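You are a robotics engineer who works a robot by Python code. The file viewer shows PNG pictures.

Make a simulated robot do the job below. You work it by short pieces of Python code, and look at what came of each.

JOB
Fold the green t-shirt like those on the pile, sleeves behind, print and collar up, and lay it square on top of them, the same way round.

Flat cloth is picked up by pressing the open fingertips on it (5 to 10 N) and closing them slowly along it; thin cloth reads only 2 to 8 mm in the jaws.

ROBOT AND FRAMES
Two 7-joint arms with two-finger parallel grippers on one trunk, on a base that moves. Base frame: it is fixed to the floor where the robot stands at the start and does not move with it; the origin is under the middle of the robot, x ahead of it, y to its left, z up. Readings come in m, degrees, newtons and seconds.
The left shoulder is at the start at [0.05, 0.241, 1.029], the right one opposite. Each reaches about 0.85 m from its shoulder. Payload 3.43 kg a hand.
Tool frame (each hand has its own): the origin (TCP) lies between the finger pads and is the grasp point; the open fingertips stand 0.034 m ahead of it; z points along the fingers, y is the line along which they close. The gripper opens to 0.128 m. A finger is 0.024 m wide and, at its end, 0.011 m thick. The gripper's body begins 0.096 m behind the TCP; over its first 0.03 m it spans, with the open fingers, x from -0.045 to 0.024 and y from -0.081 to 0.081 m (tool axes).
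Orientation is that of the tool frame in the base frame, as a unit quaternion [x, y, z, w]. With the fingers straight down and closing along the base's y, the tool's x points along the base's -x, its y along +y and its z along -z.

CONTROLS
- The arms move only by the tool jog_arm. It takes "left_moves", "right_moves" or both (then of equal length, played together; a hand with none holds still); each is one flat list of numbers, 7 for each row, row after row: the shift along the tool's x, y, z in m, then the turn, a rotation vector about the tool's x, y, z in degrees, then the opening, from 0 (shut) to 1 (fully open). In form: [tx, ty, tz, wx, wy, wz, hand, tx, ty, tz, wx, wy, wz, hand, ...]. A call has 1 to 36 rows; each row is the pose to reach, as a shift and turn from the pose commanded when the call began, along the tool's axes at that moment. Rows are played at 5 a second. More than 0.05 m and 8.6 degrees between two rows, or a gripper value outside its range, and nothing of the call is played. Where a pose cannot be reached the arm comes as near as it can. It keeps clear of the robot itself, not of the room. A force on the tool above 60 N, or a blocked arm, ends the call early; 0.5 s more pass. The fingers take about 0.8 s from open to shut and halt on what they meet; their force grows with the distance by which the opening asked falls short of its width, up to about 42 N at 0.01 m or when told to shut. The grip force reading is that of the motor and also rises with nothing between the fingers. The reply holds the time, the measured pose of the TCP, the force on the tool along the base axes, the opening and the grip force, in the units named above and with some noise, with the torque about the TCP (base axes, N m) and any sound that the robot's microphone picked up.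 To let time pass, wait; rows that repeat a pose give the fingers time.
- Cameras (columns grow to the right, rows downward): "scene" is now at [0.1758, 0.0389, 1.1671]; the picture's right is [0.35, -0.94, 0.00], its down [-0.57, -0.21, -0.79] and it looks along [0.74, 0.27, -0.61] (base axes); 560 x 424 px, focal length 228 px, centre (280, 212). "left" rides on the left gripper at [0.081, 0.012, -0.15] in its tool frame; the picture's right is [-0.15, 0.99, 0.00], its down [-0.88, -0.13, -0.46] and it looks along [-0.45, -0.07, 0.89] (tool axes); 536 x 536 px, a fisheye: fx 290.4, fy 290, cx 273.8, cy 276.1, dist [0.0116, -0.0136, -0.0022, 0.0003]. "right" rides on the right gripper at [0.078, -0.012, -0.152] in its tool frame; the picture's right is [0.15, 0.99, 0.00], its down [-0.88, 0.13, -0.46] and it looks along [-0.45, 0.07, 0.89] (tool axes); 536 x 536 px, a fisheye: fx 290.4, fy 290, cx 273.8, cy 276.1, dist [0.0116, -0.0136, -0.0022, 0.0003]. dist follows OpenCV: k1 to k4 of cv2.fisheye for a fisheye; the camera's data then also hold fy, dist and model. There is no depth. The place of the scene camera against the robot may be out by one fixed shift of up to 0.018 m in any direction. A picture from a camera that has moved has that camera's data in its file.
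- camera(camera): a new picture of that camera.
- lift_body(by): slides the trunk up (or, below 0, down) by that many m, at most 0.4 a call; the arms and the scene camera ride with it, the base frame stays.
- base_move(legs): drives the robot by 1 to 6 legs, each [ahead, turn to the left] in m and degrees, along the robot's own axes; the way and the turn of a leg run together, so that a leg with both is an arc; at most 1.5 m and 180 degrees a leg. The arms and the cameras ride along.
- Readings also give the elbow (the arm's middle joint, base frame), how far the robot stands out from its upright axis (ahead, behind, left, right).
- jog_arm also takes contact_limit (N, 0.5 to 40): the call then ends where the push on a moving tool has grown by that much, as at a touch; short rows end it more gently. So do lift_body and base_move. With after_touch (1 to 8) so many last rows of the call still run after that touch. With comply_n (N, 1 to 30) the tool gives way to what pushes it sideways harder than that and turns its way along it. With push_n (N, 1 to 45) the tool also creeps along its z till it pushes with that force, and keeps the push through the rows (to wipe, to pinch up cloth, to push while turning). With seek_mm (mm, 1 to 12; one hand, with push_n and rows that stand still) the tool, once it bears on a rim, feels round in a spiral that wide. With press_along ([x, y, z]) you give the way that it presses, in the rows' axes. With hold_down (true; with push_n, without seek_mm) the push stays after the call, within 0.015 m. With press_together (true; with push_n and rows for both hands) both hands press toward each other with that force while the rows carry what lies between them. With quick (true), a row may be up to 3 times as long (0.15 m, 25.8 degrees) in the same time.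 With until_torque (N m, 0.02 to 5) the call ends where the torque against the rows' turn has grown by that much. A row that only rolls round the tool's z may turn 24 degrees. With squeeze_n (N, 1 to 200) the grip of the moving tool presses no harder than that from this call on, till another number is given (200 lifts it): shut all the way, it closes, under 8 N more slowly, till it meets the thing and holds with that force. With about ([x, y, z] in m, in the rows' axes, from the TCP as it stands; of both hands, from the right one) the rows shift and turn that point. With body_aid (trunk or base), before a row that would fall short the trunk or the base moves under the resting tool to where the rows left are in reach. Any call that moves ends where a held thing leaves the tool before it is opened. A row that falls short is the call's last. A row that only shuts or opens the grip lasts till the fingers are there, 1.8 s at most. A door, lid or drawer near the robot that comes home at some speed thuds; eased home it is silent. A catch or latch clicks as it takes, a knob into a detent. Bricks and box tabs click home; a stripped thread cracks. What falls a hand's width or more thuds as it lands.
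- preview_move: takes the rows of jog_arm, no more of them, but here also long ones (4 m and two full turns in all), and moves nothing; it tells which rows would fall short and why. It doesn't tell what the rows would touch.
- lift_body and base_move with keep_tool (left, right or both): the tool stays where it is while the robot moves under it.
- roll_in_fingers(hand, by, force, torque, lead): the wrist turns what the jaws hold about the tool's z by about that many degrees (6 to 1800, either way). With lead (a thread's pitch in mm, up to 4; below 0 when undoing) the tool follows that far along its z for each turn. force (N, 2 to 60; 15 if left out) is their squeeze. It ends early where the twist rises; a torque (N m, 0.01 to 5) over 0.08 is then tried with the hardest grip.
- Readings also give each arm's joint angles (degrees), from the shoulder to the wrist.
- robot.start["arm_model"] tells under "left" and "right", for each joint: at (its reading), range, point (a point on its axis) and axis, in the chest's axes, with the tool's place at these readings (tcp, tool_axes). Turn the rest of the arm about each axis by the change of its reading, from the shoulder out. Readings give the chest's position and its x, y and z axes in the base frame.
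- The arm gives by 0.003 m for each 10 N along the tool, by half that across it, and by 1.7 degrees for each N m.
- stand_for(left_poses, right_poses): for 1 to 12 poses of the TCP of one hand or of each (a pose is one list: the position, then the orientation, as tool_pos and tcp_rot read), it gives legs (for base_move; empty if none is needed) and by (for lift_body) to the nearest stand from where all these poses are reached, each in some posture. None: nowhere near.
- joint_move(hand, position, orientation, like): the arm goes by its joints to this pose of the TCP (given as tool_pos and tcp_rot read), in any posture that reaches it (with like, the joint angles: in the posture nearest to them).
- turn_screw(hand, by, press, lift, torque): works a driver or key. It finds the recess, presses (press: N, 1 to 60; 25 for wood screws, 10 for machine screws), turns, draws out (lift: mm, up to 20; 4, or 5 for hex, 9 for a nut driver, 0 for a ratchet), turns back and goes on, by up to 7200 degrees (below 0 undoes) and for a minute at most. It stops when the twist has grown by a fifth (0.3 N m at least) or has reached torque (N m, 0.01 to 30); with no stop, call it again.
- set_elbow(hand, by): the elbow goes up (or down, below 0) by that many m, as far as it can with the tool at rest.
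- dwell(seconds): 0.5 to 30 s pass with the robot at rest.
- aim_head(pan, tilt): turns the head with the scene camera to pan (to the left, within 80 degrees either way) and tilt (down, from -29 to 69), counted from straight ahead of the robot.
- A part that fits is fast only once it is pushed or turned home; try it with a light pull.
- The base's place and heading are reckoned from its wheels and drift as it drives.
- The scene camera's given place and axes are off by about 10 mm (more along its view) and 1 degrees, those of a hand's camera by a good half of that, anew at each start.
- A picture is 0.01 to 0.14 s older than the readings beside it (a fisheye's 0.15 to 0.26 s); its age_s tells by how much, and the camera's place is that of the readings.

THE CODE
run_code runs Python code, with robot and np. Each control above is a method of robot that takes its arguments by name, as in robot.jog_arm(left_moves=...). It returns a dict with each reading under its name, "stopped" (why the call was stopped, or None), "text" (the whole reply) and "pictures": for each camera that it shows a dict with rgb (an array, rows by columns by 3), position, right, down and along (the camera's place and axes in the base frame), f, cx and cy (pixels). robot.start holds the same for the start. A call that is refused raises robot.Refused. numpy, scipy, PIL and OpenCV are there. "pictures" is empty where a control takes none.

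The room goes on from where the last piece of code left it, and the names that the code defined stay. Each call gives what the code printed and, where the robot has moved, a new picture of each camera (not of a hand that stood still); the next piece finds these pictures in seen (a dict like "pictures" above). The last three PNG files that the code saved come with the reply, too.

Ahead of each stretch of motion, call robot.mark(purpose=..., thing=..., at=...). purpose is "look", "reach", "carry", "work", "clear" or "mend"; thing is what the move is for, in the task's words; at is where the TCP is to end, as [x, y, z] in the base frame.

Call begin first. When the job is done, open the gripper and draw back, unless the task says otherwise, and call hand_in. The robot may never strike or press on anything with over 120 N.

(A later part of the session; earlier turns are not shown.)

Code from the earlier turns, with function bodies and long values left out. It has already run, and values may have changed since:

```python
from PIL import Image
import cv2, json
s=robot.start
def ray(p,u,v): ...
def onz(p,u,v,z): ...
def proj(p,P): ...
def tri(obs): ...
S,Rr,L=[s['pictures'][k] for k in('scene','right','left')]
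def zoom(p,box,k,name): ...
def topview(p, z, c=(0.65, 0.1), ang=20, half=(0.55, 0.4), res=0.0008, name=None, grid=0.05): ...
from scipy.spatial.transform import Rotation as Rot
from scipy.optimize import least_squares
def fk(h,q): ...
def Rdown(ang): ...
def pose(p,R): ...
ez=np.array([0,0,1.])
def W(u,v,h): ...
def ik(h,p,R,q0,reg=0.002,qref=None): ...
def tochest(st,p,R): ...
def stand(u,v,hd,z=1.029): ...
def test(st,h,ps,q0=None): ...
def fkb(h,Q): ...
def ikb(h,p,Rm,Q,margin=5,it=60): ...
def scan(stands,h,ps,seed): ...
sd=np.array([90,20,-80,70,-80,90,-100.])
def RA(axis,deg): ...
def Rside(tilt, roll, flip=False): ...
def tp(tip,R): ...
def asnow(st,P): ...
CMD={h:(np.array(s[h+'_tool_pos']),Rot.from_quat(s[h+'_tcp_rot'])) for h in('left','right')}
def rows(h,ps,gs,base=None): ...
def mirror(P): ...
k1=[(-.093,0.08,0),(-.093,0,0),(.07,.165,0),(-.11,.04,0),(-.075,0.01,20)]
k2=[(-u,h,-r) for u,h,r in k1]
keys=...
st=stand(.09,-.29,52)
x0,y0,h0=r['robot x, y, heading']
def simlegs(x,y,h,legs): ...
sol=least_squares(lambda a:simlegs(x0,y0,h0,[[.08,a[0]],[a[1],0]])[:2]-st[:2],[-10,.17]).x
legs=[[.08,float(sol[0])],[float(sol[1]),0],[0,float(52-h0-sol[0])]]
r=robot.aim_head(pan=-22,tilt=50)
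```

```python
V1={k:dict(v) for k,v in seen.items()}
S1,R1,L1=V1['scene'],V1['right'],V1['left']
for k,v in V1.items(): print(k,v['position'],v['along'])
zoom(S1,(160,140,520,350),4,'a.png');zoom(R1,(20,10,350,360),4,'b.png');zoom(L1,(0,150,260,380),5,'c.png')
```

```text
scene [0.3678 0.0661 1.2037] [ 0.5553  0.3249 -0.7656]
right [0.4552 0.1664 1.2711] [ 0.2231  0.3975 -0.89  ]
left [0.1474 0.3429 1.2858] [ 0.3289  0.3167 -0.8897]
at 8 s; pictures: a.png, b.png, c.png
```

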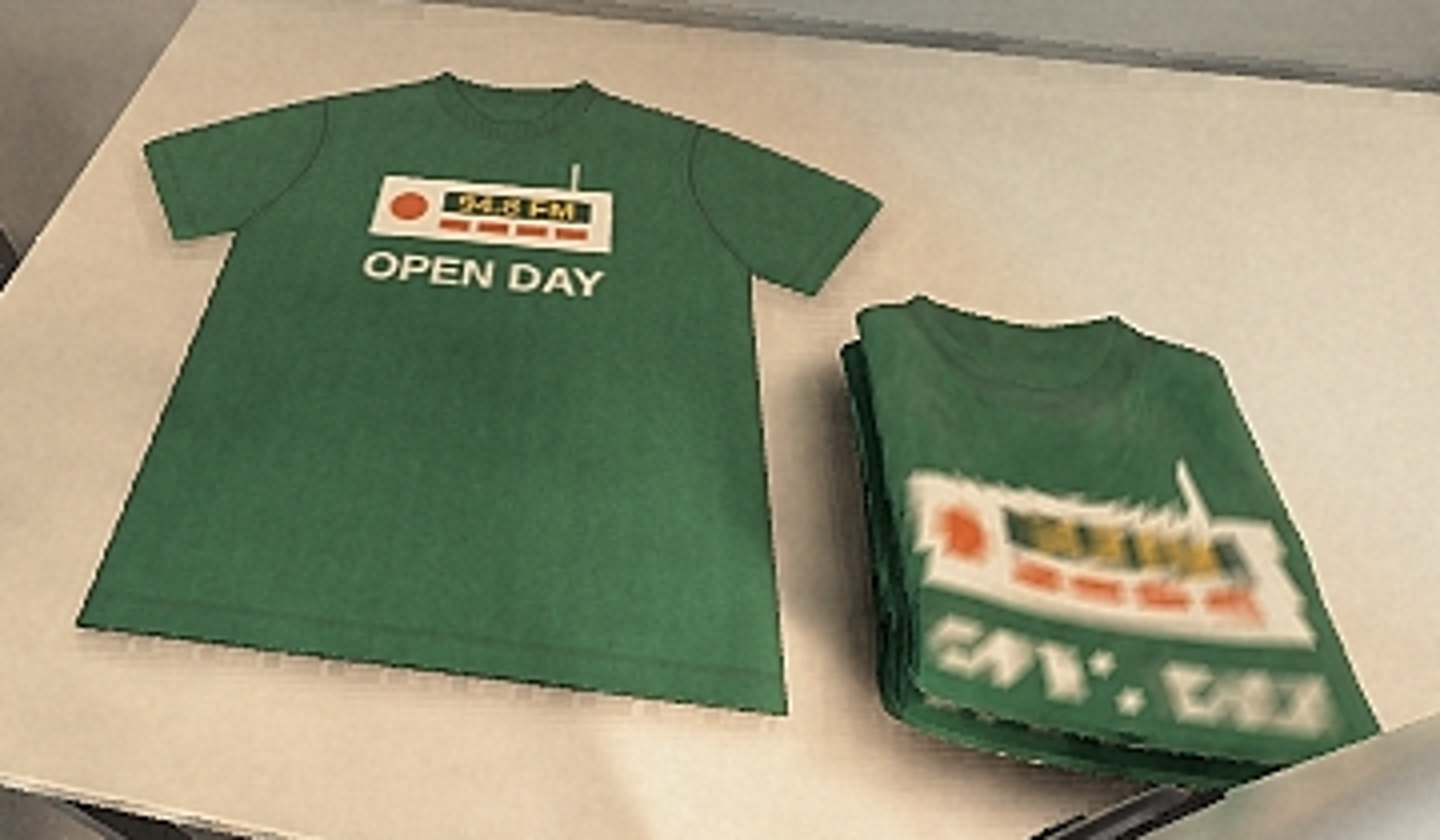

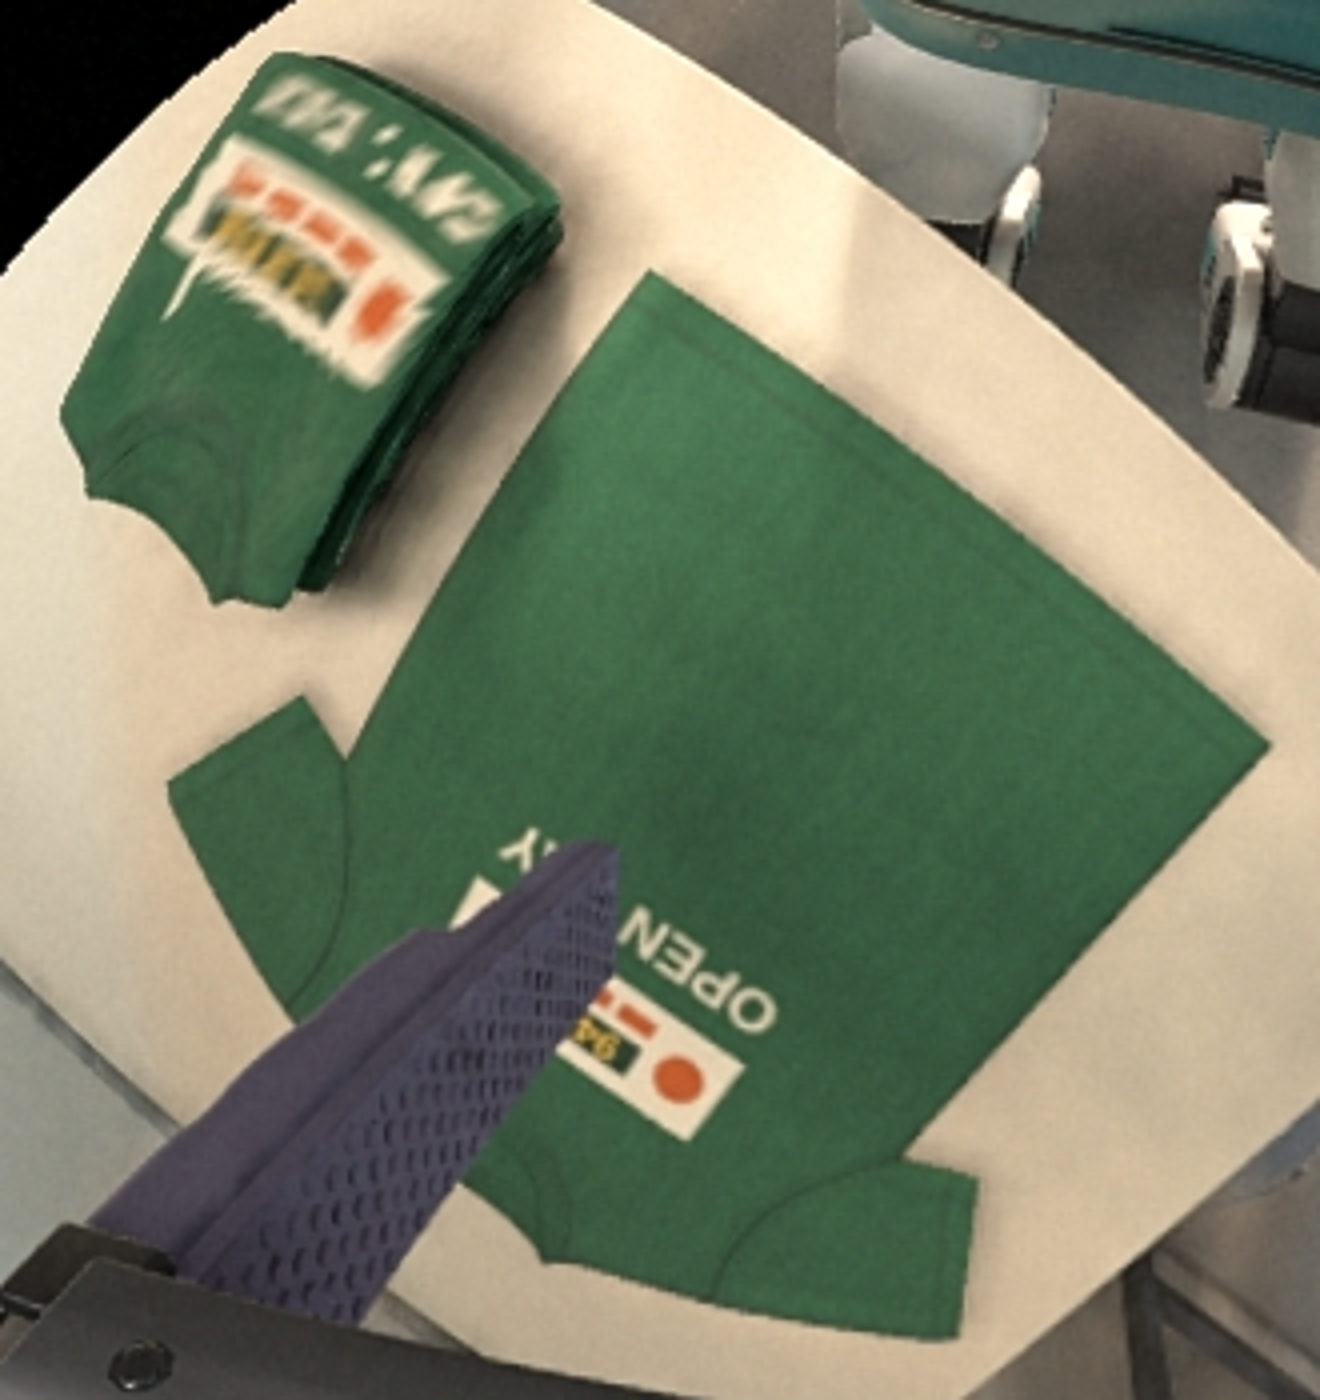

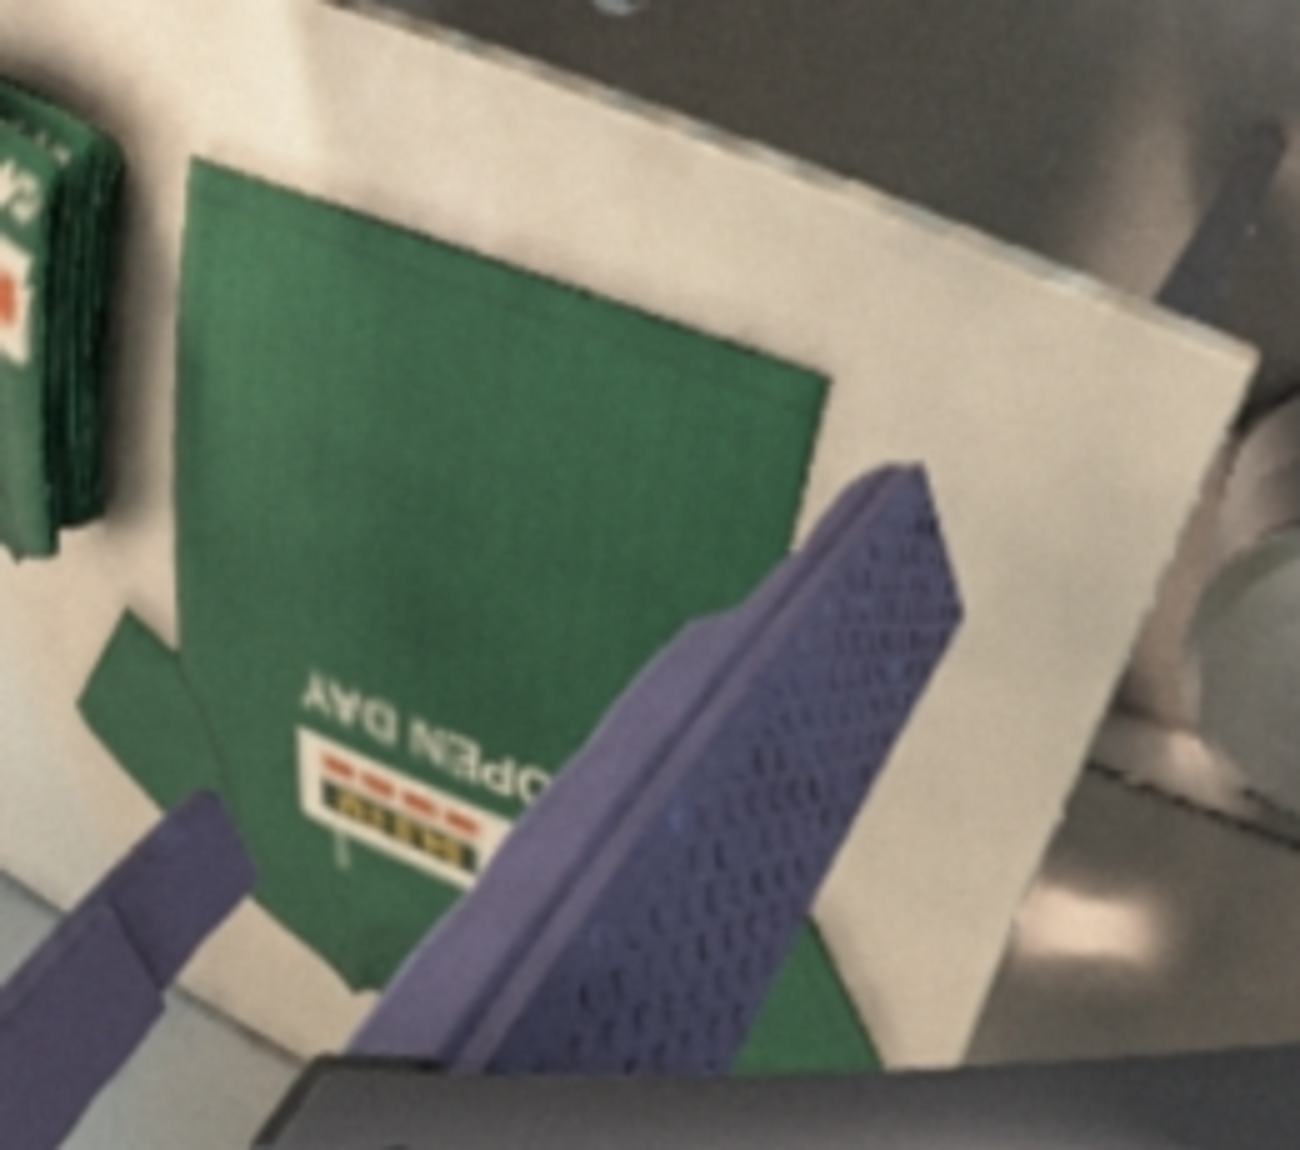

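```python
def Z(x0,y0,k,d): return {n:(x0+u/k-.5,y0+v/k-.5) for n,(u,v) in d.items()}
OBS=[]  # (cam name, epoch, picture, dict)
OBS.append(('scene',0,S,{**Z(170,140,5,dict(hemL=(152,637),hemR=(901,603),pitL=(247,299),pitR=(785,281),sloL=(187,316),shiL=(128,242),colL=(442,155),colR=(585,151),dot=(426,260),pbL=(392,286),pbR=(643,278))),**Z(330,170,10,dict(Pdot=(447,497),Pcl=(295,202),Pcr=(637,197),Pfl=(190,228),Pfr=(835,230),Pant=(805,372),Pspot=(797,695),Pnr=(1238,712))),'tc':(119,295)}))
OBS.append(('right',0,Rr,{**Z(130,220,4,dict(hemL=(1303,135),hemR=(586,281),Pdot=(460,517),Pspot=(295,417),Pnr=(104,420))),'tc':(513,212)}))
OBS.append(('left',0,L,Z(140,140,4,dict(hemL=(610,393),pitL=(858,822),sloL=(918,774),tc=(876,88)))))
OBS.append(('scene',1,S1,{**Z(160,140,4,dict(hemL=(77,626),hemR=(788,714),pitL=(235,233),pitR=(752,274),sloL=(174,240),sloR=(815,296),shiL=(144,148),shiR=(882,204),colL=(446,72),colR=(585,81),dot=(408,206),pbL=(370,234),pbR=(611,252),Pdot=(960,535),Pcl=(920,295),Pcr=(1115,316),Pfl=(858,313),Pfr=(1218,359),Pant=(1182,462),Pspot=(1131,701),Pnl=(917,692))),'tc':(89,319)}))
OBS.append(('right',1,R1,{**Z(20,10,4,dict(hemL=(1272,745),hemR=(651,269),pitL=(903,1157),pitR=(348,760),sloL=(978,1181),sloR=(303,695),shiL=(957,1339),shiR=(167,784),colL=(548,1263),dot=(678,1079),pbL=(745,1067),pbR=(479,877),Pdot=(380,312),Pcl=(217,604),Pcr=(88,496),Pfl=(283,606),Pfr=(60,415),Pant=(165,318),Pspot=(386,133),Pnl=(530,207),Pnr=(274,54))),'tc':(412.5,225.5)}))
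OBS.append(('left',1,L1,Z(0,150,5,dict(hemL=(832,378),hemR=(191,155),pitR=(180,652),sloR=(128,607),shiR=(77,706),colR=(358,992),pbR=(298,728),tc=(1257,362),Pcl=(18,562),Pfl=(52,555),Pnl=(57,175)))))
def fix(p,e):
    q=dict(p);B=np.array([p['right'],p['down'],p['along']]).T
    B=Rot.from_matrix(B).as_matrix()
    q['position']=np.array(p['position'])+B@e[:3];B2=B@Rot.from_rotvec(e[3:]).as_matrix()
    q['right'],q['down'],q['along']=B2.T;return q
sym=['hem','pit','slo','shi','col','pb'];free=['Pdot','Pcl','Pcr','Pfl','Pfr','Pant','Pspot','Pnl','Pnr']
x0=np.r_[np.zeros(18),np.zeros(3),[.481,.157,22,.767],[.17,.17,.26,.205,.25,.26,.34,.054,.44,.08,.28,-.06,.3],[.3,.43],np.tile([.7,-.05,.82],len(free))]
def unpack(x):
    E={c:x[6*i:6*i+6] for i,c in enumerate(('scene','left','right'))};od=x[18:21];ox,oy,a,z=x[21:25];d=np.r_[x[25],0,x[26:38]]
    v_=np.array([np.cos(np.radians(a)),np.sin(np.radians(a)),0]);u_=np.array([v_[1],-v_[0],0]);o=np.array([ox,oy,z]);P={}
    for i,n in enumerate(sym):
        P[n+'L']=o-d[2*i]*u_+d[2*i+1]*v_;P[n+'R']=o+d[2*i]*u_+d[2*i+1]*v_
    P['dot']=o+d[12]*u_+d[13]*v_;P['tc']=np.r_[x[38:40],z-.002]
    for i,n in enumerate(free):P[n]=x[40+3*i:43+3*i]
    return E,od,P,d
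def resid(x,show=False):
    E,od,P,d=unpack(x);r=[]
    for c,ep,p,ob in OBS:
        X=np.array([P[n] for n in ob])
        if ep==0: X=RA(ez,od[2]).apply(X-[.24,-.04,0])+[.24+od[0],-.04+od[1],0]
        e=proj(fix(p,E[c]),X)-np.array(list(ob.values()))
        if show: print(c,ep,np.round(np.abs(e).max(1),1))
        r+=list((e/np.array([[1.0 if n[0]=='P' or n=='tc' else .5] for n in ob])).ravel())
    r+=list(E['scene'][:3]/.009)+list(E['scene'][3:]/.012)
    for c in('left','right'): r+=list(E[c][:3]/.004)+list(E[c][3:]/.008)
    r+=list(od/[.005,.005,.7])
    return np.array(r)
sol=least_squares(resid,x0,loss='soft_l1',x_scale='jac');resid(sol.x,True)
E,od,PP,dd=unpack(sol.x);print(E,od,sol.x[21:25],dd)
cov=np.linalg.inv(sol.jac.T@sol.jac);print('sd',np.sqrt(np.diag(cov))[21:25])
A0=sol.x[23];ZT=sol.x[24];O=np.array([*sol.x[21:23],ZT])
ev=np.array([np.cos(np.radians(A0)),np.sin(np.radians(A0)),0]);eu=np.array([ev[1],-ev[0],0])
def UV(P): P=np.array(P)-O;return np.array([P@eu,P@ev,P[2]])
for n in free+['tc']: print(n,UV(PP[n]))
```

```text
scene 0 [0.  0.1 0.2 0.2 0.9 0.1 0.3 0.3 0.5 0.2 0.1 0.4 0.3 0.6 0.3 0.1 0.2 0.6
 0.1 1. ]
right 0 [0.2 0.4 0.5 0.9 0.3 0.3]
left 0 [0.4 0.1 0.1 0.5]
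scene 1 [0.1 0.6 0.3 0.3 0.4 0.1 0.2 0.3 0.2 0.2 0.4 0.1 0.3 0.5 0.2 0.2 0.2 0.1
 0.2 0.3 1.8 0.4]
right 1 [0.1 0.1 0.1 0.3 0.3 0.2 0.3 0.3 0.8 0.6 0.1 0.2 0.1 0.3 0.1 0.1 0.3 0.1
 0.1 0.2 0.3 0.4]
left 1 [0.2 0.4 0.3 0.2 0.3 0.4 0.9 1.  0.2 0.1 1.5]
{'scene': array([ 0.011 , -0.0056, -0.0175,  0.0048,  0.0023,  0.0211]), 'left': array([-0.0067,  0.008 ,  0.0075, -0.0027, -0.0015, -0.005 ]), 'right': array([ 0.0024,  0.0023,  0.0019, -0.0045, -0.0019, -0.0133])} [ 0.0042  0.0003 -0.3286] [ 0.4718  0.1509 22.2462  0.7863] [ 0.1657  0.      0.1677  0.2627  0.2053  0.2498  0.2602  0.3385  0.0544
  0.4504  0.0792  0.2715 -0.0574  0.2993]
sd [0.0026 0.0026 0.3633 0.0067]
Pdot [0.2329 0.0669 0.0592]
Pcl [0.2453 0.2138 0.0481]
Pcr [0.3451 0.2103 0.0487]
Pfl [0.208  0.1926 0.0542]
Pfr [0.3877 0.1861 0.0498]
Pant [0.3453 0.1191 0.0525]
Pspot [0.286  0.005  0.0546]
Pnl [0.2062 0.0025 0.0499]
Pnr [ 0.375  -0.0044  0.0518]
tc [-0.3127 -0.0592 -0.002 ]
at 8 s; pictures: none, as the robot has not moved
```

```python
def tips(pos,q,w=.128):
    R=Rot.from_quat(q);return np.array([np.array(pos)+R.apply([x,y*w/2,.034]) for y in(-1,1) for x in(.012,-.012)])
TR0=tips(s['right_tool_pos'],s['right_tcp_rot']);TL0=tips(s['left_tool_pos'],s['left_tcp_rot'])
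TR1=tips(r['right_tool_pos'],r['right_tcp_rot']);TL1=tips(r['left_tool_pos'],r['left_tcp_rot'])
def patch(p,c,T,k=10,n=30):
    a=proj(p,T);b=proj(fix(p,E[c]),T);m=np.round(a.mean(0)).astype(int)
    im=np.array(Image.fromarray(p['rgb']).crop((m[0]-n,m[1]-n,m[0]+n,m[1]+n)).resize((2*n*k,2*n*k),Image.BICUBIC))
    for pts,col in((a,(255,0,0)),(b,(0,255,255))):
        for q in pts: cv2.circle(im,tuple(int(t) for t in (q-m+n+.5)*k),4,col,-1)
    print(c,m-n,np.round(a,1).tolist());return im
a=np.vstack([np.hstack([patch(R1,'right',TR1[:2],k=8),patch(R1,'right',TR1[2:],k=8),patch(L1,'left',TR1[2:],k=8)]),np.hstack([patch(L1,'left',TL1[:2],k=8),patch(L1,'left',TL1[2:],k=8),patch(L,'left',TR0[2:],k=8)])]);Image.fromarray(a).save('a.png')
a=np.vstack([np.hstack([patch(S,'scene',TR0[:2],k=8),patch(S,'scene',TR0[2:],k=8),patch(S,'scene',TL0[:2],k=8)]),np.hstack([patch(S1,'scene',TR1[:2],k=8),patch(S1,'scene',TR1[2:],k=8),np.zeros((480,480,3),np.uint8)])]);Image.fromarray(a).save('b.png')
```

```text
right [154 213] [[184.4, 226.8], [183.6, 258.3]]
right [331 236] [[365.1, 251.8], [356.5, 281.2]]
left [ 17 295] [[42.0, 315.8], [51.5, 333.2]]
left [158 242] [[183.6, 257.4], [192.3, 286.5]]
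left [335 218] [[364.6, 232.6], [365.2, 264.0]]
left [ 17 293] [[42.0, 314.7], [51.4, 332.2]]
scene [479 217] [[514.8, 256.7], [503.5, 237.4]]
scene [325 185] [[353.6, 221.8], [356.0, 207.9]]
scene [129 156] [[150.4, 191.1], [167.2, 180.1]]
scene [228  93] [[261.4, 128.6], [253.9, 117.3]]
scene [ 89 121] [[118.2, 158.8], [119.4, 143.8]]
at 8 s; pictures: a.png, b.png
```

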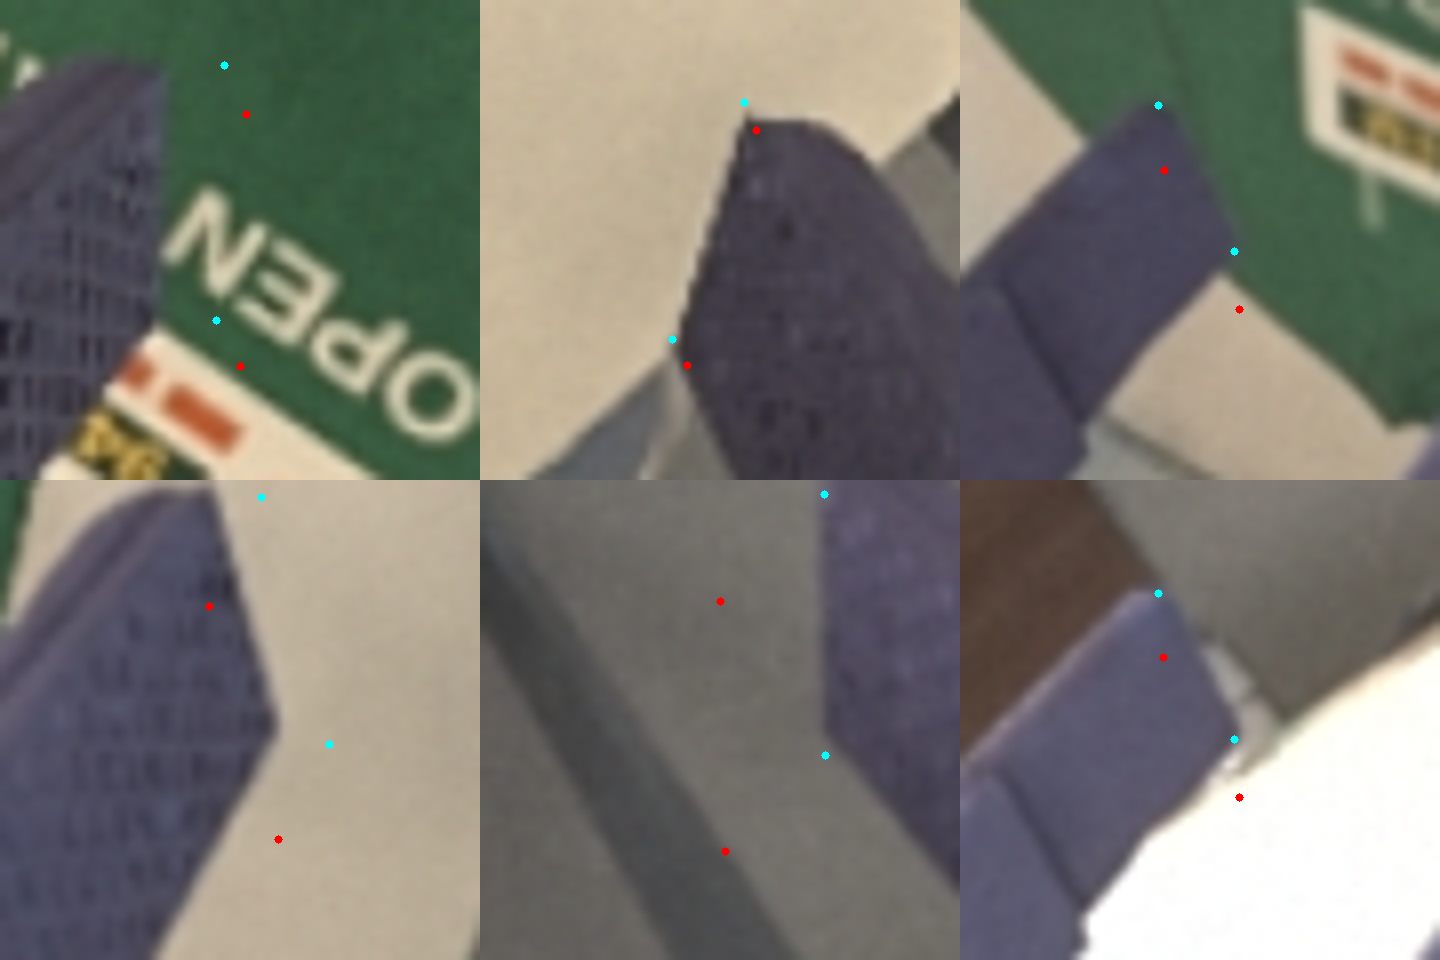

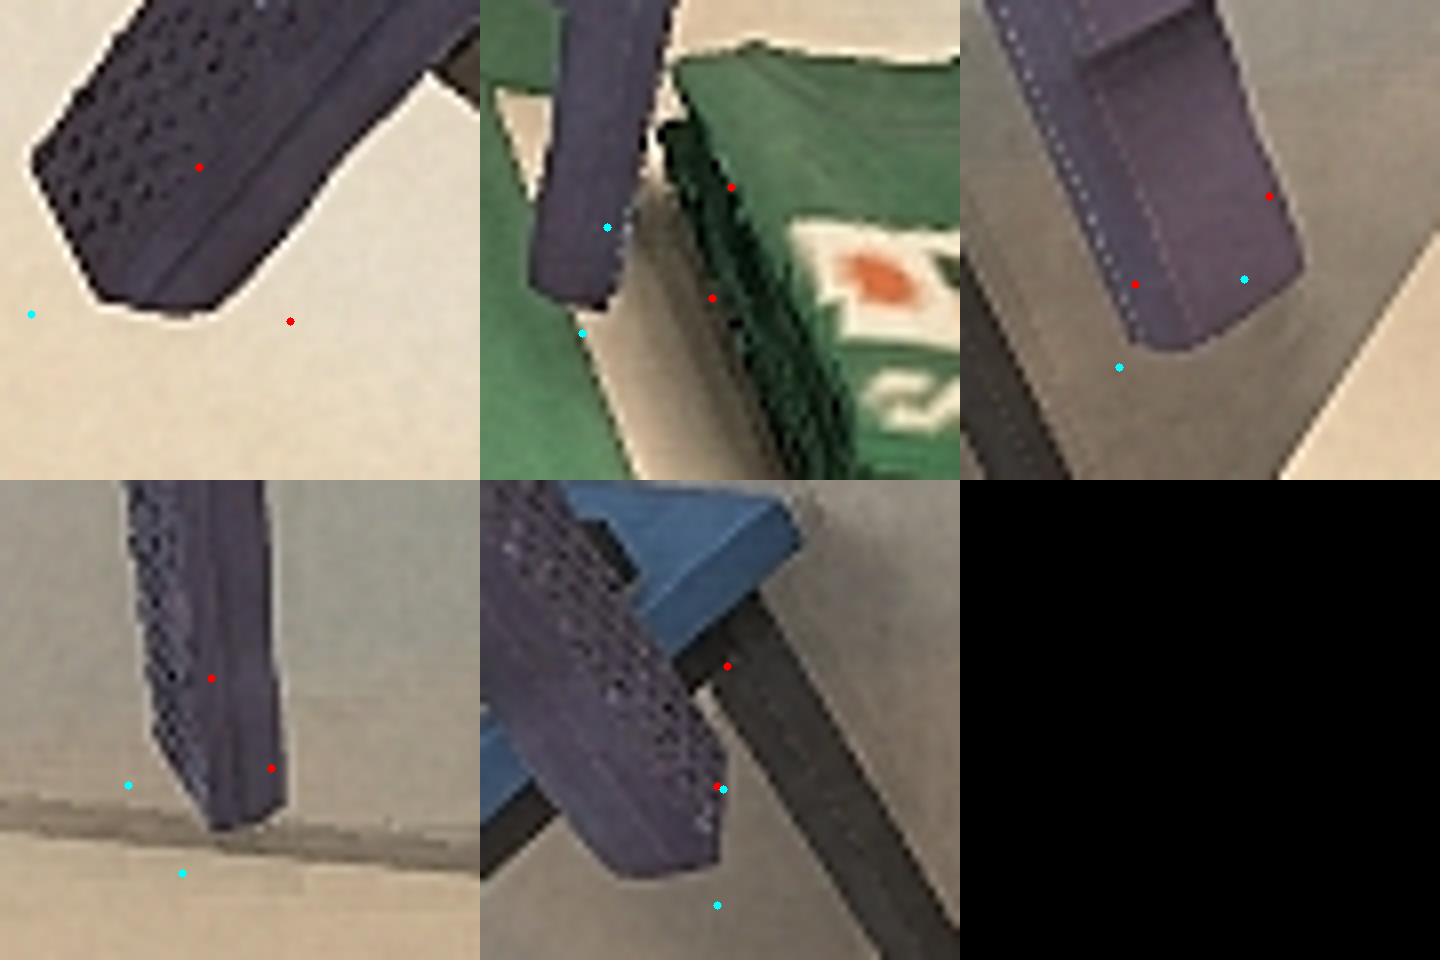

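```python
def pp(o,u,v): return (o[0]+(u%480)/8-.5,o[1]+(v%480)/8-.5)
r1=r
TIP=[('right',R1,r1,'right',0,pp((154,213),167,65)),('right',R1,r1,'right',1,pp((154,213),157,327)),
('right',R1,r1,'right',2,pp((331,236),747,117)),('right',R1,r1,'right',3,pp((331,236),676,349)),
('left',L1,r1,'left',0,pp((158,242),213,483)),('left',L1,r1,'left',1,pp((158,242),279,728)),
('left',L1,r1,'left',2,(335+(817-480)/8-.5,216.3)),('left',L1,r1,'left',3,pp((335,218),825,733)),
('left',L1,r1,'right',2,pp((17,295),1160,97)),('left',L1,r1,'right',3,pp((17,295),1240,248)),
('left',L,s,'right',2,pp((17,293),1160,585)),('left',L,s,'right',3,pp((17,293),1243,735)),
('scene',S,s,'right',0,pp((479,217),100,303)),('scene',S,s,'right',1,pp((479,217),28,160)),
('scene',S,s,'right',2,pp((325,185),606,312)),('scene',S,s,'left',1,pp((129,156),1307,268)),
('scene',S1,r1,'right',0,pp((228,93),212,832)),('scene',S1,r1,'right',1,pp((228,93),153,740)),
('scene',S1,r1,'right',2,pp((89,121),719,864)),('scene',S1,r1,'right',3,pp((89,121),727,757))]
def fix2(p,c,x,hd):
    q=fix(p,unpack(x)[0][c])
    if c=='scene': q['position']=q['position']+RA(ez,hd).apply(x[-6:-3])
    return q
def resid2(x,show=False):
    E,od,P,d=unpack(x);r=[]
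    for c,ep,p,ob in OBS:
        X=np.array([P[n] for n in ob])
        if ep==0: X=RA(ez,od[2]).apply(X-[.24,-.04,0])+[.24+od[0],-.04+od[1],0]
        e=proj(fix2(p,c,x,52.4*ep),X)-np.array(list(ob.values()))
        if show: print(c,ep,np.round(np.abs(e).max(1),1))
        r+=list((e/np.array([[1.0 if n[0]=='P' or n=='tc' else .5] for n in ob])).ravel())
    for c,p,rd,h,i,uv in TIP:
        X=np.array(rd[h+'_tool_pos'])+Rot.from_quat(rd[h+'_tcp_rot']).apply([(.012+x[-3])*(1,-1)[i%2],(.064+x[-2])*(-1,1)[i//2],.034+x[-1]])
        e=proj(fix2(p,c,x,0 if rd is s else 52.4),X)[0]-uv
        if show: print(c,h,i,np.round(e,1),end='; ')
        r+=list(e/(1.5 if c=='scene' else .8))
    r+=list(E['scene'][:3]/.009)+list(E['scene'][3:]/.012)+list(x[-6:-3]/.008)+list(x[-3:]/[.001,.002,.0007])
    for c in('left','right'): r+=list(E[c][:3]/.005)+list(E[c][3:]/.008)
    r+=list(od/[.005,.005,.7])
    return np.array(r)
sol2=least_squares(resid2,np.r_[sol.x,np.zeros(6)],loss='soft_l1',x_scale='jac');resid2(sol2.x,True);XC=sol2.x
E,od,PP,dd=unpack(XC);print();print(E,od,XC[21:25],dd,XC[-6:])
cov=np.linalg.inv(sol2.jac.T@sol2.jac);print('sd',np.sqrt(np.diag(cov))[21:25])
A0=XC[23];ZT=XC[24];O=np.array([*XC[21:23],ZT])
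ev=np.array([np.cos(np.radians(A0)),np.sin(np.radians(A0)),0]);eu=np.array([ev[1],-ev[0],0])
for n in free+['tc']: print(n,UV(PP[n]))
print('robot',UV([.2418,-.04,0]))
```

```text
scene 0 [0.2 0.3 0.3 0.1 0.8 0.1 0.3 0.1 0.5 0.2 0.  0.6 0.3 0.6 0.3 0.2 0.2 0.8
 0.2 1. ]
right 0 [0.1 0.2 0.7 0.8 0.6 0.3]
left 0 [0.6 0.1 0.1 0.8]
scene 1 [0.1 0.3 0.3 0.3 0.2 0.2 0.4 0.1 0.2 0.3 0.3 0.2 0.3 0.6 0.1 0.2 0.2 0.1
 0.1 0.5 2.7 1. ]
right 1 [0.3 0.1 0.1 0.3 0.2 0.2 0.2 0.4 0.9 0.5 0.1 0.3 0.2 0.3 0.1 0.1 0.3 0.
 0.3 0.2 0.6 0.5]
left 1 [0.1 0.2 0.5 0.2 0.3 0.9 0.7 1.1 0.1 0.1 1.4]
right right 0 [-0.2  0.7]; right right 1 [0.4 0. ]; right right 2 [ 0.  -0.8]; right right 3 [-0.1  0.3]; left left 0 [-0.1  0.3]; left left 1 [0.3 0.6]; left left 2 [ 0.2 -0.1]; left left 3 [-0.4 -0. ]; left right 2 [0.1 0.1]; left right 3 [-0.4 -0.2]; left right 2 [0.2 0.1]; left right 3 [-0.8 -0.1]; scene right 0 [ 0.2 -0.3]; scene right 1 [ 0.1 -0.2]; scene right 2 [-0.7  0.3]; scene left 1 [-2.  -0.1]; scene right 0 [0.9 0.9]; scene right 1 [1.2 1.7]; scene right 2 [-0.5  1.5]; scene right 3 [-0.8  0.4]; 
{'scene': array([ 0.0074,  0.0003, -0.0106,  0.0061,  0.0068,  0.0211]), 'left': array([-0.0045,  0.0119,  0.0062,  0.008 , -0.0004, -0.0026]), 'right': array([ 0.005 ,  0.0025,  0.0025,  0.0002, -0.0024, -0.0108])} [ 0.0064  0.0041 -0.3479] [ 0.4685  0.1503 22.1475  0.7842] [ 0.1661  0.      0.1679  0.263   0.2056  0.2502  0.2604  0.3387  0.0545
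  0.4505  0.0793  0.2718 -0.0576  0.2995] [-0.0039  0.0013  0.0069  0.0001  0.0027 -0.    ]
sd [0.0011 0.001  0.134  0.0019]
Pdot [0.2337 0.0674 0.0584]
Pcl [0.2457 0.2145 0.0483]
Pcr [0.346  0.2109 0.0489]
Pfl [0.2083 0.1933 0.0543]
Pfr [0.3887 0.1866 0.05  ]
Pant [0.3463 0.1196 0.0525]
Pspot [0.2869 0.0051 0.0541]
Pnl [0.205  0.0025 0.0532]
Pnr [ 0.3761 -0.0045  0.0517]
tc [-0.3136 -0.0591 -0.002 ]
robot [ 0.0908 -0.2817 -0.7842]
at 8 s; pictures: none, as the robot has not moved
```

```python
from scipy.spatial.transform import Slerp
last=r1
def cur(h): return np.array(last[h+'_tool_pos']),Rot.from_quat(last[h+'_tcp_rot'])
def curtip(h): p,R=cur(h);return p+R.apply([0,0,.034])
def cal(name,p=None): return fix2(seen[name] if p is None else p,name,XC,last['robot x, y, heading'][2])
def mkpath(h,wps,n,ease=True,g0=None):
    # wps: list of (tip,R,opening) after the present pose; smooth curve through them in n rows
    from scipy.interpolate import PchipInterpolator
    T=[curtip(h)]+[np.array(w[0]) for w in wps];Rs=[cur(h)[1]]+[w[1] for w in wps]
    G=[(last[h+'_width']/.128 if g0 is None else g0)]+[w[2] for w in wps]
    d=np.r_[0,np.cumsum([max(np.linalg.norm(T[i+1]-T[i]),(Rs[i].inv()*Rs[i+1]).magnitude()*.25,1e-4) for i in range(len(wps))])];d/=d[-1]
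    t=np.arange(1,n+1)/n
    if ease: t=0.5*t+0.5*(3*t**2-2*t**3)
    t=np.clip(t,0,1);P=PchipInterpolator(d,np.array(T))(t);R=Slerp(d,Rot.concatenate(Rs))(t);g=np.clip(np.interp(t,d,G),0,1)
    return [tp(P[i],R[i]) for i in range(n)],list(g)
def R_(h,pg): return rows(h,pg[0],pg[1],base=cur(h))
def show(r):
    print('t',r['time_s'],'stopped',r['stopped'])
    for h in('left','right'):
        print(h,'tip',np.round(UV(curtip(h)),4),'F',r[h+'_wrist_force'],'w',r[h+'_width'],'gf',r[h+'_grip_force'],r[h+'_joint angles'])
def jog(L=None,R=None,preview=False,**kw):
    global last
    a={}
    if L is not None:a['left_moves']=R_('left',L)
    if R is not None:a['right_moves']=R_('right',R)
    if preview: print(robot.preview_move(**a)['text']);return
    last=robot.jog_arm(**a,**kw);show(last);return last
UF=0.088;VN=0.027;VF=0.402;TF=22;GO=0.38
pr=mkpath('right',[(W(-UF,VF-.04,0.16),Rside(TF,0),.6),(W(-UF,VF,0.05),Rside(TF,0),GO)],16)
jog(R=pr,preview=True)
stn=(.2401,-.039,52.4,1.0882)
p,R=tochest(stn,W(-UF,VN,.12+.034),Rside(0,0));Q,e=ikb('left',p[None],R.as_matrix()[None],sd[None]);print(Q,e)
q0=np.array(last['left_joint angles']);
for t in np.linspace(0,1,11):
    t_,Rm,P_=fk('left',q0+(Q[0]-q0)*t);f=lambda a:UV(RA(ez,52.4).apply(a)+[.2401,-.039,1.0882]);print(np.round(f(t_),2),np.round(Rm[:,2],2),np.round(f(P_[3]),2))
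QL0=Q[0]
topview(cal('scene',S1),ZT,c=W(.06,.2,0)[:2],ang=A0,half=(.4,.3),res=.0006,name='a.png');
```

```text
every row is in reach
[[  96.4807   13.3914  -80.6877  105.3887  -80.951    98.6639 -117.0555]] [0.]
[-0.33 -0.15  0.35] [ 0. -0. -1.] [-0.36 -0.44  0.51]
[-0.38 -0.18  0.34] [ 0.06 -0.14 -0.99] [-0.38 -0.49  0.46]
[-0.41 -0.19  0.3 ] [ 0.09 -0.29 -0.95] [-0.4  -0.51  0.4 ]
[-0.41 -0.18  0.26] [ 0.09 -0.43 -0.9 ] [-0.41 -0.51  0.34]
[-0.4  -0.15  0.22] [ 0.05 -0.54 -0.84] [-0.43 -0.48  0.28]
[-0.36 -0.11  0.2 ] [-0.02 -0.61 -0.8 ] [-0.44 -0.43  0.24]
[-0.31 -0.06  0.18] [-0.11 -0.61 -0.79] [-0.44 -0.37  0.22]
[-0.25 -0.02  0.18] [-0.19 -0.54 -0.82] [-0.44 -0.3   0.23]
[-0.18  0.01  0.17] [-0.21 -0.4  -0.89] [-0.42 -0.23  0.25]
[-0.12  0.02  0.17] [-0.15 -0.22 -0.96] [-0.39 -0.17  0.29]
[-0.09  0.03  0.15] [-0. -0. -1.] [-0.34 -0.13  0.34]
at 8 s; pictures: scene, a.png
```

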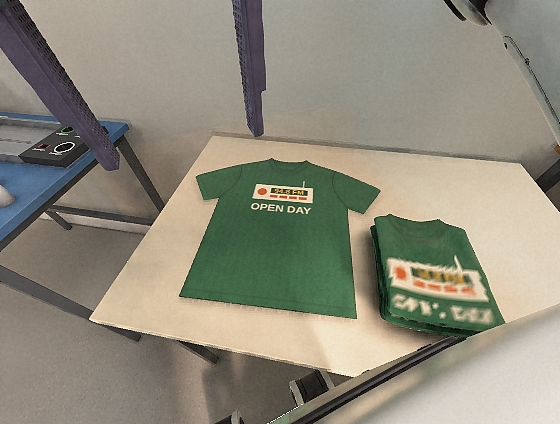

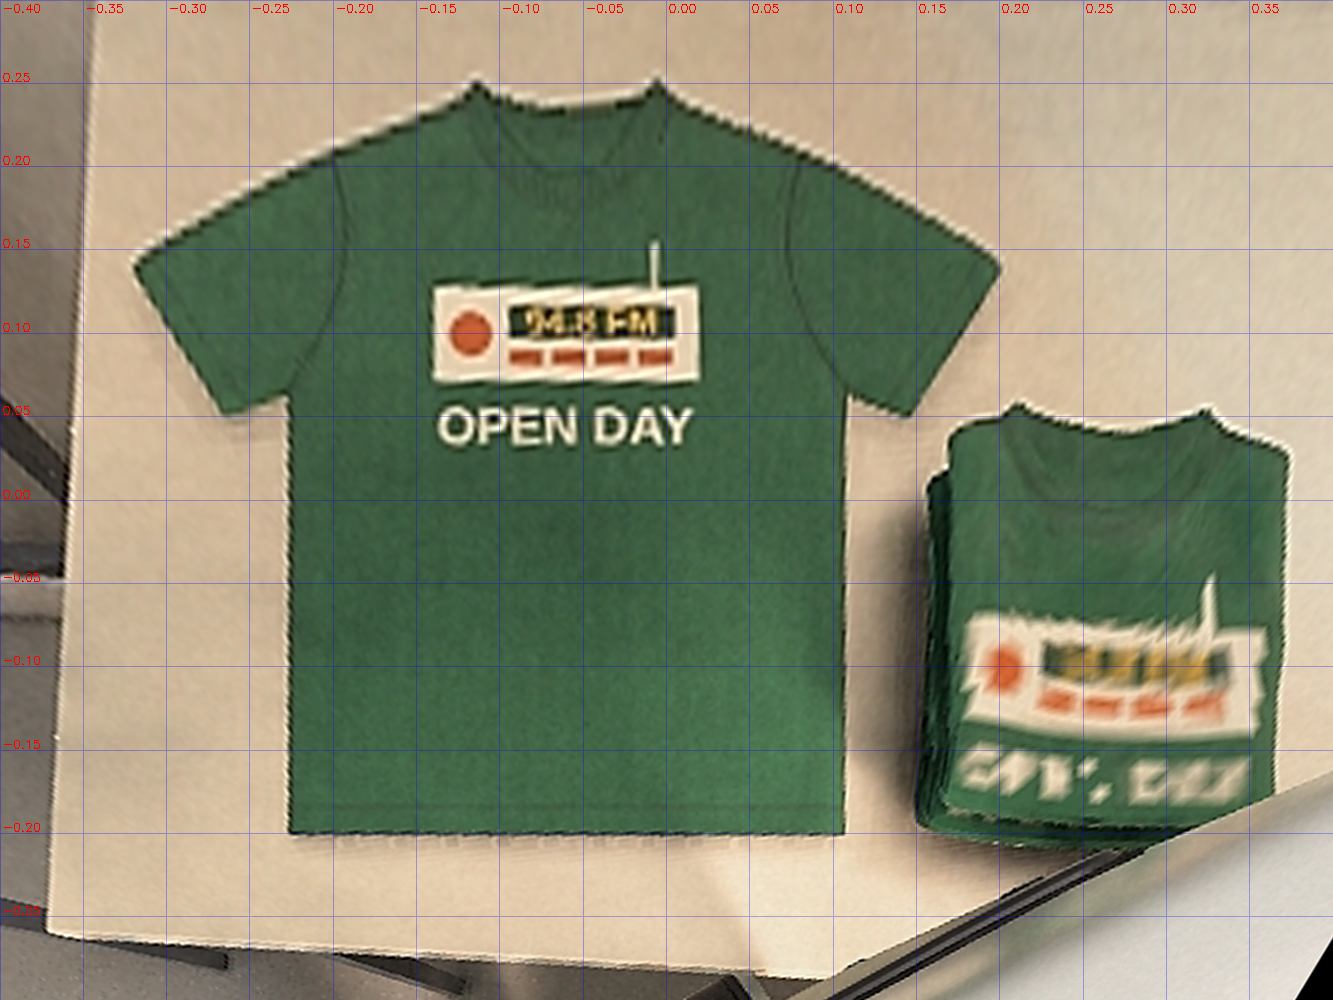

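```python
UF=0.091
robot.mark(purpose='reach',thing='green t-shirt',at=tp(W(-UF,VF,0),Rside(TF,0))[:3])
jog(R=mkpath('right',[(W(-UF,VF-.04,0.16),Rside(TF,0),.6),(W(-UF,VF,0.04),Rside(TF,0),GO)],16))
robot.mark(purpose='reach',thing='green t-shirt',at=tp(W(-UF,VN,0),Rside(0,0))[:3])
P=tp(W(-UF,VN,.11),Rside(0,0))
last=robot.joint_move(hand='left',position=P[:3],orientation=P[3:],like=[float(x) for x in QL0]);show(last)
```

```text
t 11.4 stopped None
left tip [-0.3306 -0.1489  0.3174] F [0.9, 0.1, 0.2] w 0.128 gf 0.1 [-8.3, 130.1, 42.1, 105.6, -42.4, 102.3, -140.4]
right tip [-0.0909  0.4015  0.0398] F [1.0, 0.1, -0.3] w 0.0488 gf 0.0 [98.9, 15.5, -111.8, 57.2, -93.5, 71.6, -106.1]
Traceback (most recent call last):
  File "code19", line 7, in <module>
    last=robot.joint_move(hand='left',position=P[:3],orientation=P[3:],like=[float(x) for x in QL0]);show(last)
Refused: it found no way there; nothing moved
at 11 s; pictures: scene, right
```

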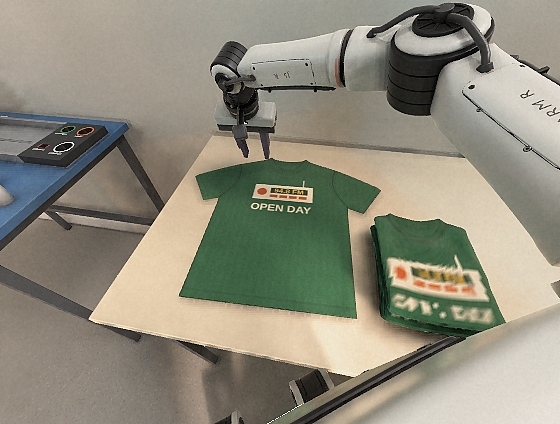

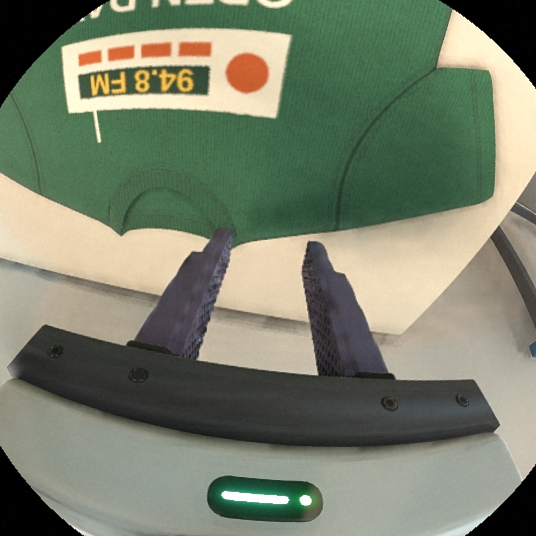

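```python
pl=mkpath('left',[(W(-UF,VN,.11),Rside(0,0),GO),(W(-UF,VN,.0),Rside(0,0),GO),(W(.07,VN,.165),Rside(0,0),0),(W(-.07,VN,.01),Rside(0,20),0)],34,ease=False)
for P in pl[0][::3]: print(np.round(UV(P[:3]),2),end=' ')
jog(L=pl,preview=True)
```

```text
[-0.3  -0.13  0.34] [-0.22 -0.07  0.31] [-0.15 -0.02  0.27] [-0.11  0.01  0.21] [-0.09  0.03  0.15] [-0.09  0.03  0.06] [-0.08  0.03  0.05] [-0.01  0.03  0.12] [0.06 0.03 0.19] [0.06 0.03 0.19] [0.01 0.03 0.14] [-0.08  0.03  0.04] left hand would fall short: row 6, 7, 8, 9, 10, 11, 12, 13, 14, 15, 16, 17, 18, 19, 20, 21, 22, 23, 24, 25, 26, 27, 28, 29, 30, 31, 32, 33, 34 (row 6: joint 2 at its end (1 is at the shoulder); short by 0.011 m and 1.0 degrees; another posture of the arm reaches the last pose; with body_aid the robot looks for a place from which the rows are in reach)
at 11 s; pictures: scene
```

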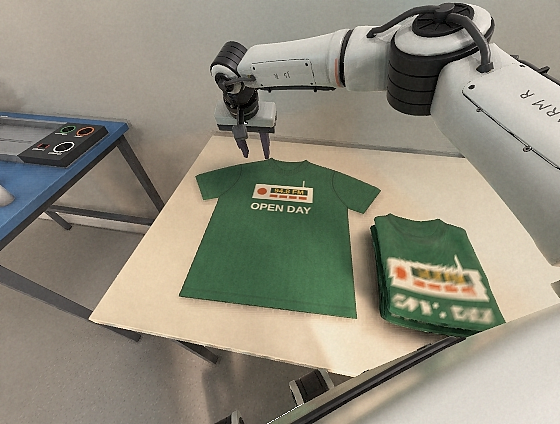

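```python
q0=np.array(last['left_joint angles']);cands=[]
for (u,v,h) in[(-UF,VN,.11),(-UF,VN,.2),(-.15,-.02,.18),(-.2,-.05,.2)]:
  p,R=tochest(stn,W(u,v,h+.034),Rside(0,0))
  for q3 in(-130,-110,-90,-70,-50):
    s_=np.array([180+q3,30,q3,100,-80,90,-115.])
    Q,e=ikb('left',p[None],R.as_matrix()[None],s_[None]);Q=Q[0]
    T=fkb('left',q0+np.linspace(0,1,31)[:,None]*(Q-q0))[0];a,b=T[0],T[-1]
    tt=np.clip((T-a)@(b-a)/((b-a)@(b-a)),0,1);dev=np.linalg.norm(T-a-tt[:,None]*(b-a),axis=1).max()
    print((u,v,h),np.round(Q),round(e[0],4),'dev %.3f sink %.3f'%(dev,b[2]-T[:,2].min()),'elbow',np.round(fk('left',Q)[2][3],2));cands.append(((u,v,h),Q,dev))
```

```text
(-0.091, 0.027, 0.11) [  98.   14.  -84.  106.  -80.   95. -118.] 0.0 dev 0.145 sink 0.000 elbow [0.35 0.3  0.04]
(-0.091, 0.027, 0.11) [  99.   14.  -85.  106.  -80.   95. -118.] 0.0 dev 0.143 sink 0.000 elbow [0.35 0.3  0.05]
(-0.091, 0.027, 0.11) [  99.   14.  -85.  106.  -80.   94. -118.] 0.0 dev 0.143 sink 0.000 elbow [0.35 0.3  0.05]
(-0.091, 0.027, 0.11) [  99.   14.  -85.  106.  -80.   95. -118.] 0.0 dev 0.144 sink 0.000 elbow [0.35 0.3  0.05]
(-0.091, 0.027, 0.11) [  97.   14.  -83.  106.  -81.   96. -118.] 0.0 dev 0.146 sink 0.000 elbow [0.35 0.3  0.04]
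(-0.091, 0.027, 0.2) [ 106.   13.  -77.   99.  -71.  103. -120.] 0.0 dev 0.118 sink 0.000 elbow [0.34 0.29 0.09]
(-0.091, 0.027, 0.2) [ 107.   13.  -78.   99.  -71.  103. -120.] 0.0 dev 0.117 sink 0.000 elbow [0.34 0.29 0.09]
(-0.091, 0.027, 0.2) [ 107.   13.  -78.   99.  -70.  102. -120.] 0.0 dev 0.116 sink 0.000 elbow [0.34 0.29 0.1 ]
(-0.091, 0.027, 0.2) [ 108.   13.  -78.   99.  -70.  102. -120.] 0.0 dev 0.116 sink 0.000 elbow [0.34 0.29 0.1 ]
(-0.091, 0.027, 0.2) [ 106.   13.  -77.   99.  -71.  104. -120.] 0.0 dev 0.118 sink 0.000 elbow [0.34 0.29 0.09]
(-0.15, -0.02, 0.18) [ 107.   28.  -80.  113.  -69.  100. -122.] 0.0 dev 0.111 sink 0.000 elbow [0.32 0.37 0.09]
(-0.15, -0.02, 0.18) [ 106.   28.  -79.  113.  -69.  101. -122.] 0.0 dev 0.112 sink 0.000 elbow [0.32 0.37 0.08]
(-0.15, -0.02, 0.18) [ 106.   27.  -79.  113.  -69.  101. -122.] 0.0 dev 0.113 sink 0.000 elbow [0.32 0.37 0.08]
(-0.15, -0.02, 0.18) [ 105.   27.  -77.  113.  -70.  102. -121.] 0.0 dev 0.114 sink 0.000 elbow [0.32 0.37 0.08]
(-0.15, -0.02, 0.18) [ 102.   27.  -74.  113.  -72.  105. -120.] 0.0 dev 0.118 sink 0.000 elbow [0.33 0.36 0.06]
(-0.2, -0.05, 0.2) [ 111.   38.  -80.  116.  -65.  102. -128.] 0.0 dev 0.105 sink 0.000 elbow [0.29 0.42 0.09]
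(-0.2, -0.05, 0.2) [ 110.   38.  -79.  116.  -65.  103. -128.] 0.0 dev 0.106 sink 0.000 elbow [0.29 0.42 0.09]
(-0.2, -0.05, 0.2) [ 108.   38.  -77.  116.  -66.  105. -127.] 0.0 dev 0.107 sink 0.000 elbow [0.29 0.42 0.08]
(-0.2, -0.05, 0.2) [ 105.   37.  -74.  116.  -67.  106. -127.] 0.0 dev 0.110 sink 0.000 elbow [0.3  0.41 0.07]
(-0.2, -0.05, 0.2) [ 101.   36.  -69.  116.  -69.  110. -125.] 0.0 dev 0.114 sink 0.003 elbow [0.3  0.41 0.06]
at 11 s; pictures: none, as the robot has not moved
```

```python
for i in(5,10,15):
    (u,v,h),Q,_=cands[i];P=tp(W(u,v,h),Rside(0,0))
    try:
        last=robot.joint_move(hand='left',position=P[:3],orientation=P[3:],like=[float(x) for x in Q]);show(last);break
    except robot.Refused as ex: print(i,ex)
```

```text
5 it found no way there; nothing moved
10 it found no way there; nothing moved
t 15.8 stopped None
left tip [-0.2002 -0.0501  0.1999] F [-0.4, 1.1, -1.2] w 0.128 gf 0.1 [107.4, 37.9, -76.5, 116.1, -66.3, 104.9, -127.2]
right tip [-0.0905  0.4019  0.0401] F [-0.1, 0.0, -1.6] w 0.0488 gf 0.1 [99.0, 15.5, -112.0, 57.2, -93.3, 71.4, -106.1]
at 16 s; pictures: scene, left
```

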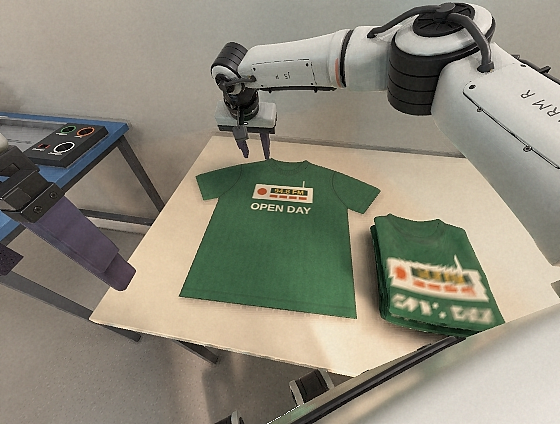

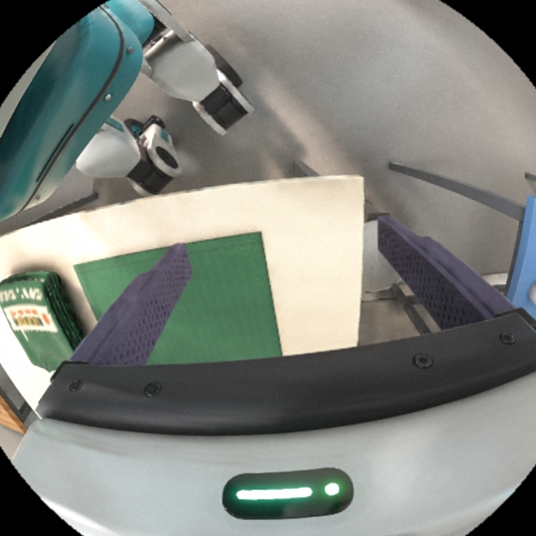

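```python
def overlay(name,pts,k=2,p=None,lines=None):
    p=cal(name,p);im=cv2.resize(p['rgb'],None,fx=k,fy=k,interpolation=cv2.INTER_CUBIC)
    for q in proj(p,pts): cv2.circle(im,tuple(int(t) for t in (q+.5)*k),3,(255,0,255),-1)
    return im
Rnow=robot.camera(camera='right')['pictures']['right']
pts=np.array([PP[n+t] for n in sym for t in 'LR']+[PP['dot']]+[W(-UF+a,v,0) for a in(-.027,.027) for v in (VN,VF-.011)])
Image.fromarray(np.hstack([overlay('right',pts,p=Rnow),overlay('left',pts)])).save('a.png')
keys=[(-UF,0,0),(0,.10,0),(.075,.165,0),(-.02,.08,10),(-.075,0.01,20),(-.11,.015,20),(-.12,.06,10)]
jog(L=([tp(W(u,VN,h),Rside(0,r)) for u,h,r in keys],[0]*7),R=([tp(W(u,VF,h),Rside(TF,r)) for u,h,r in keys],[0]*7),preview=True)
```

```text
right hand would fall short: row 6, 7 (row 6: the arm is stretched; short by 0.027 m and 0.0 degrees; another posture of the arm reaches the last pose; with body_aid the robot looks for a place from which the rows are in reach)
at 16 s; pictures: scene
```

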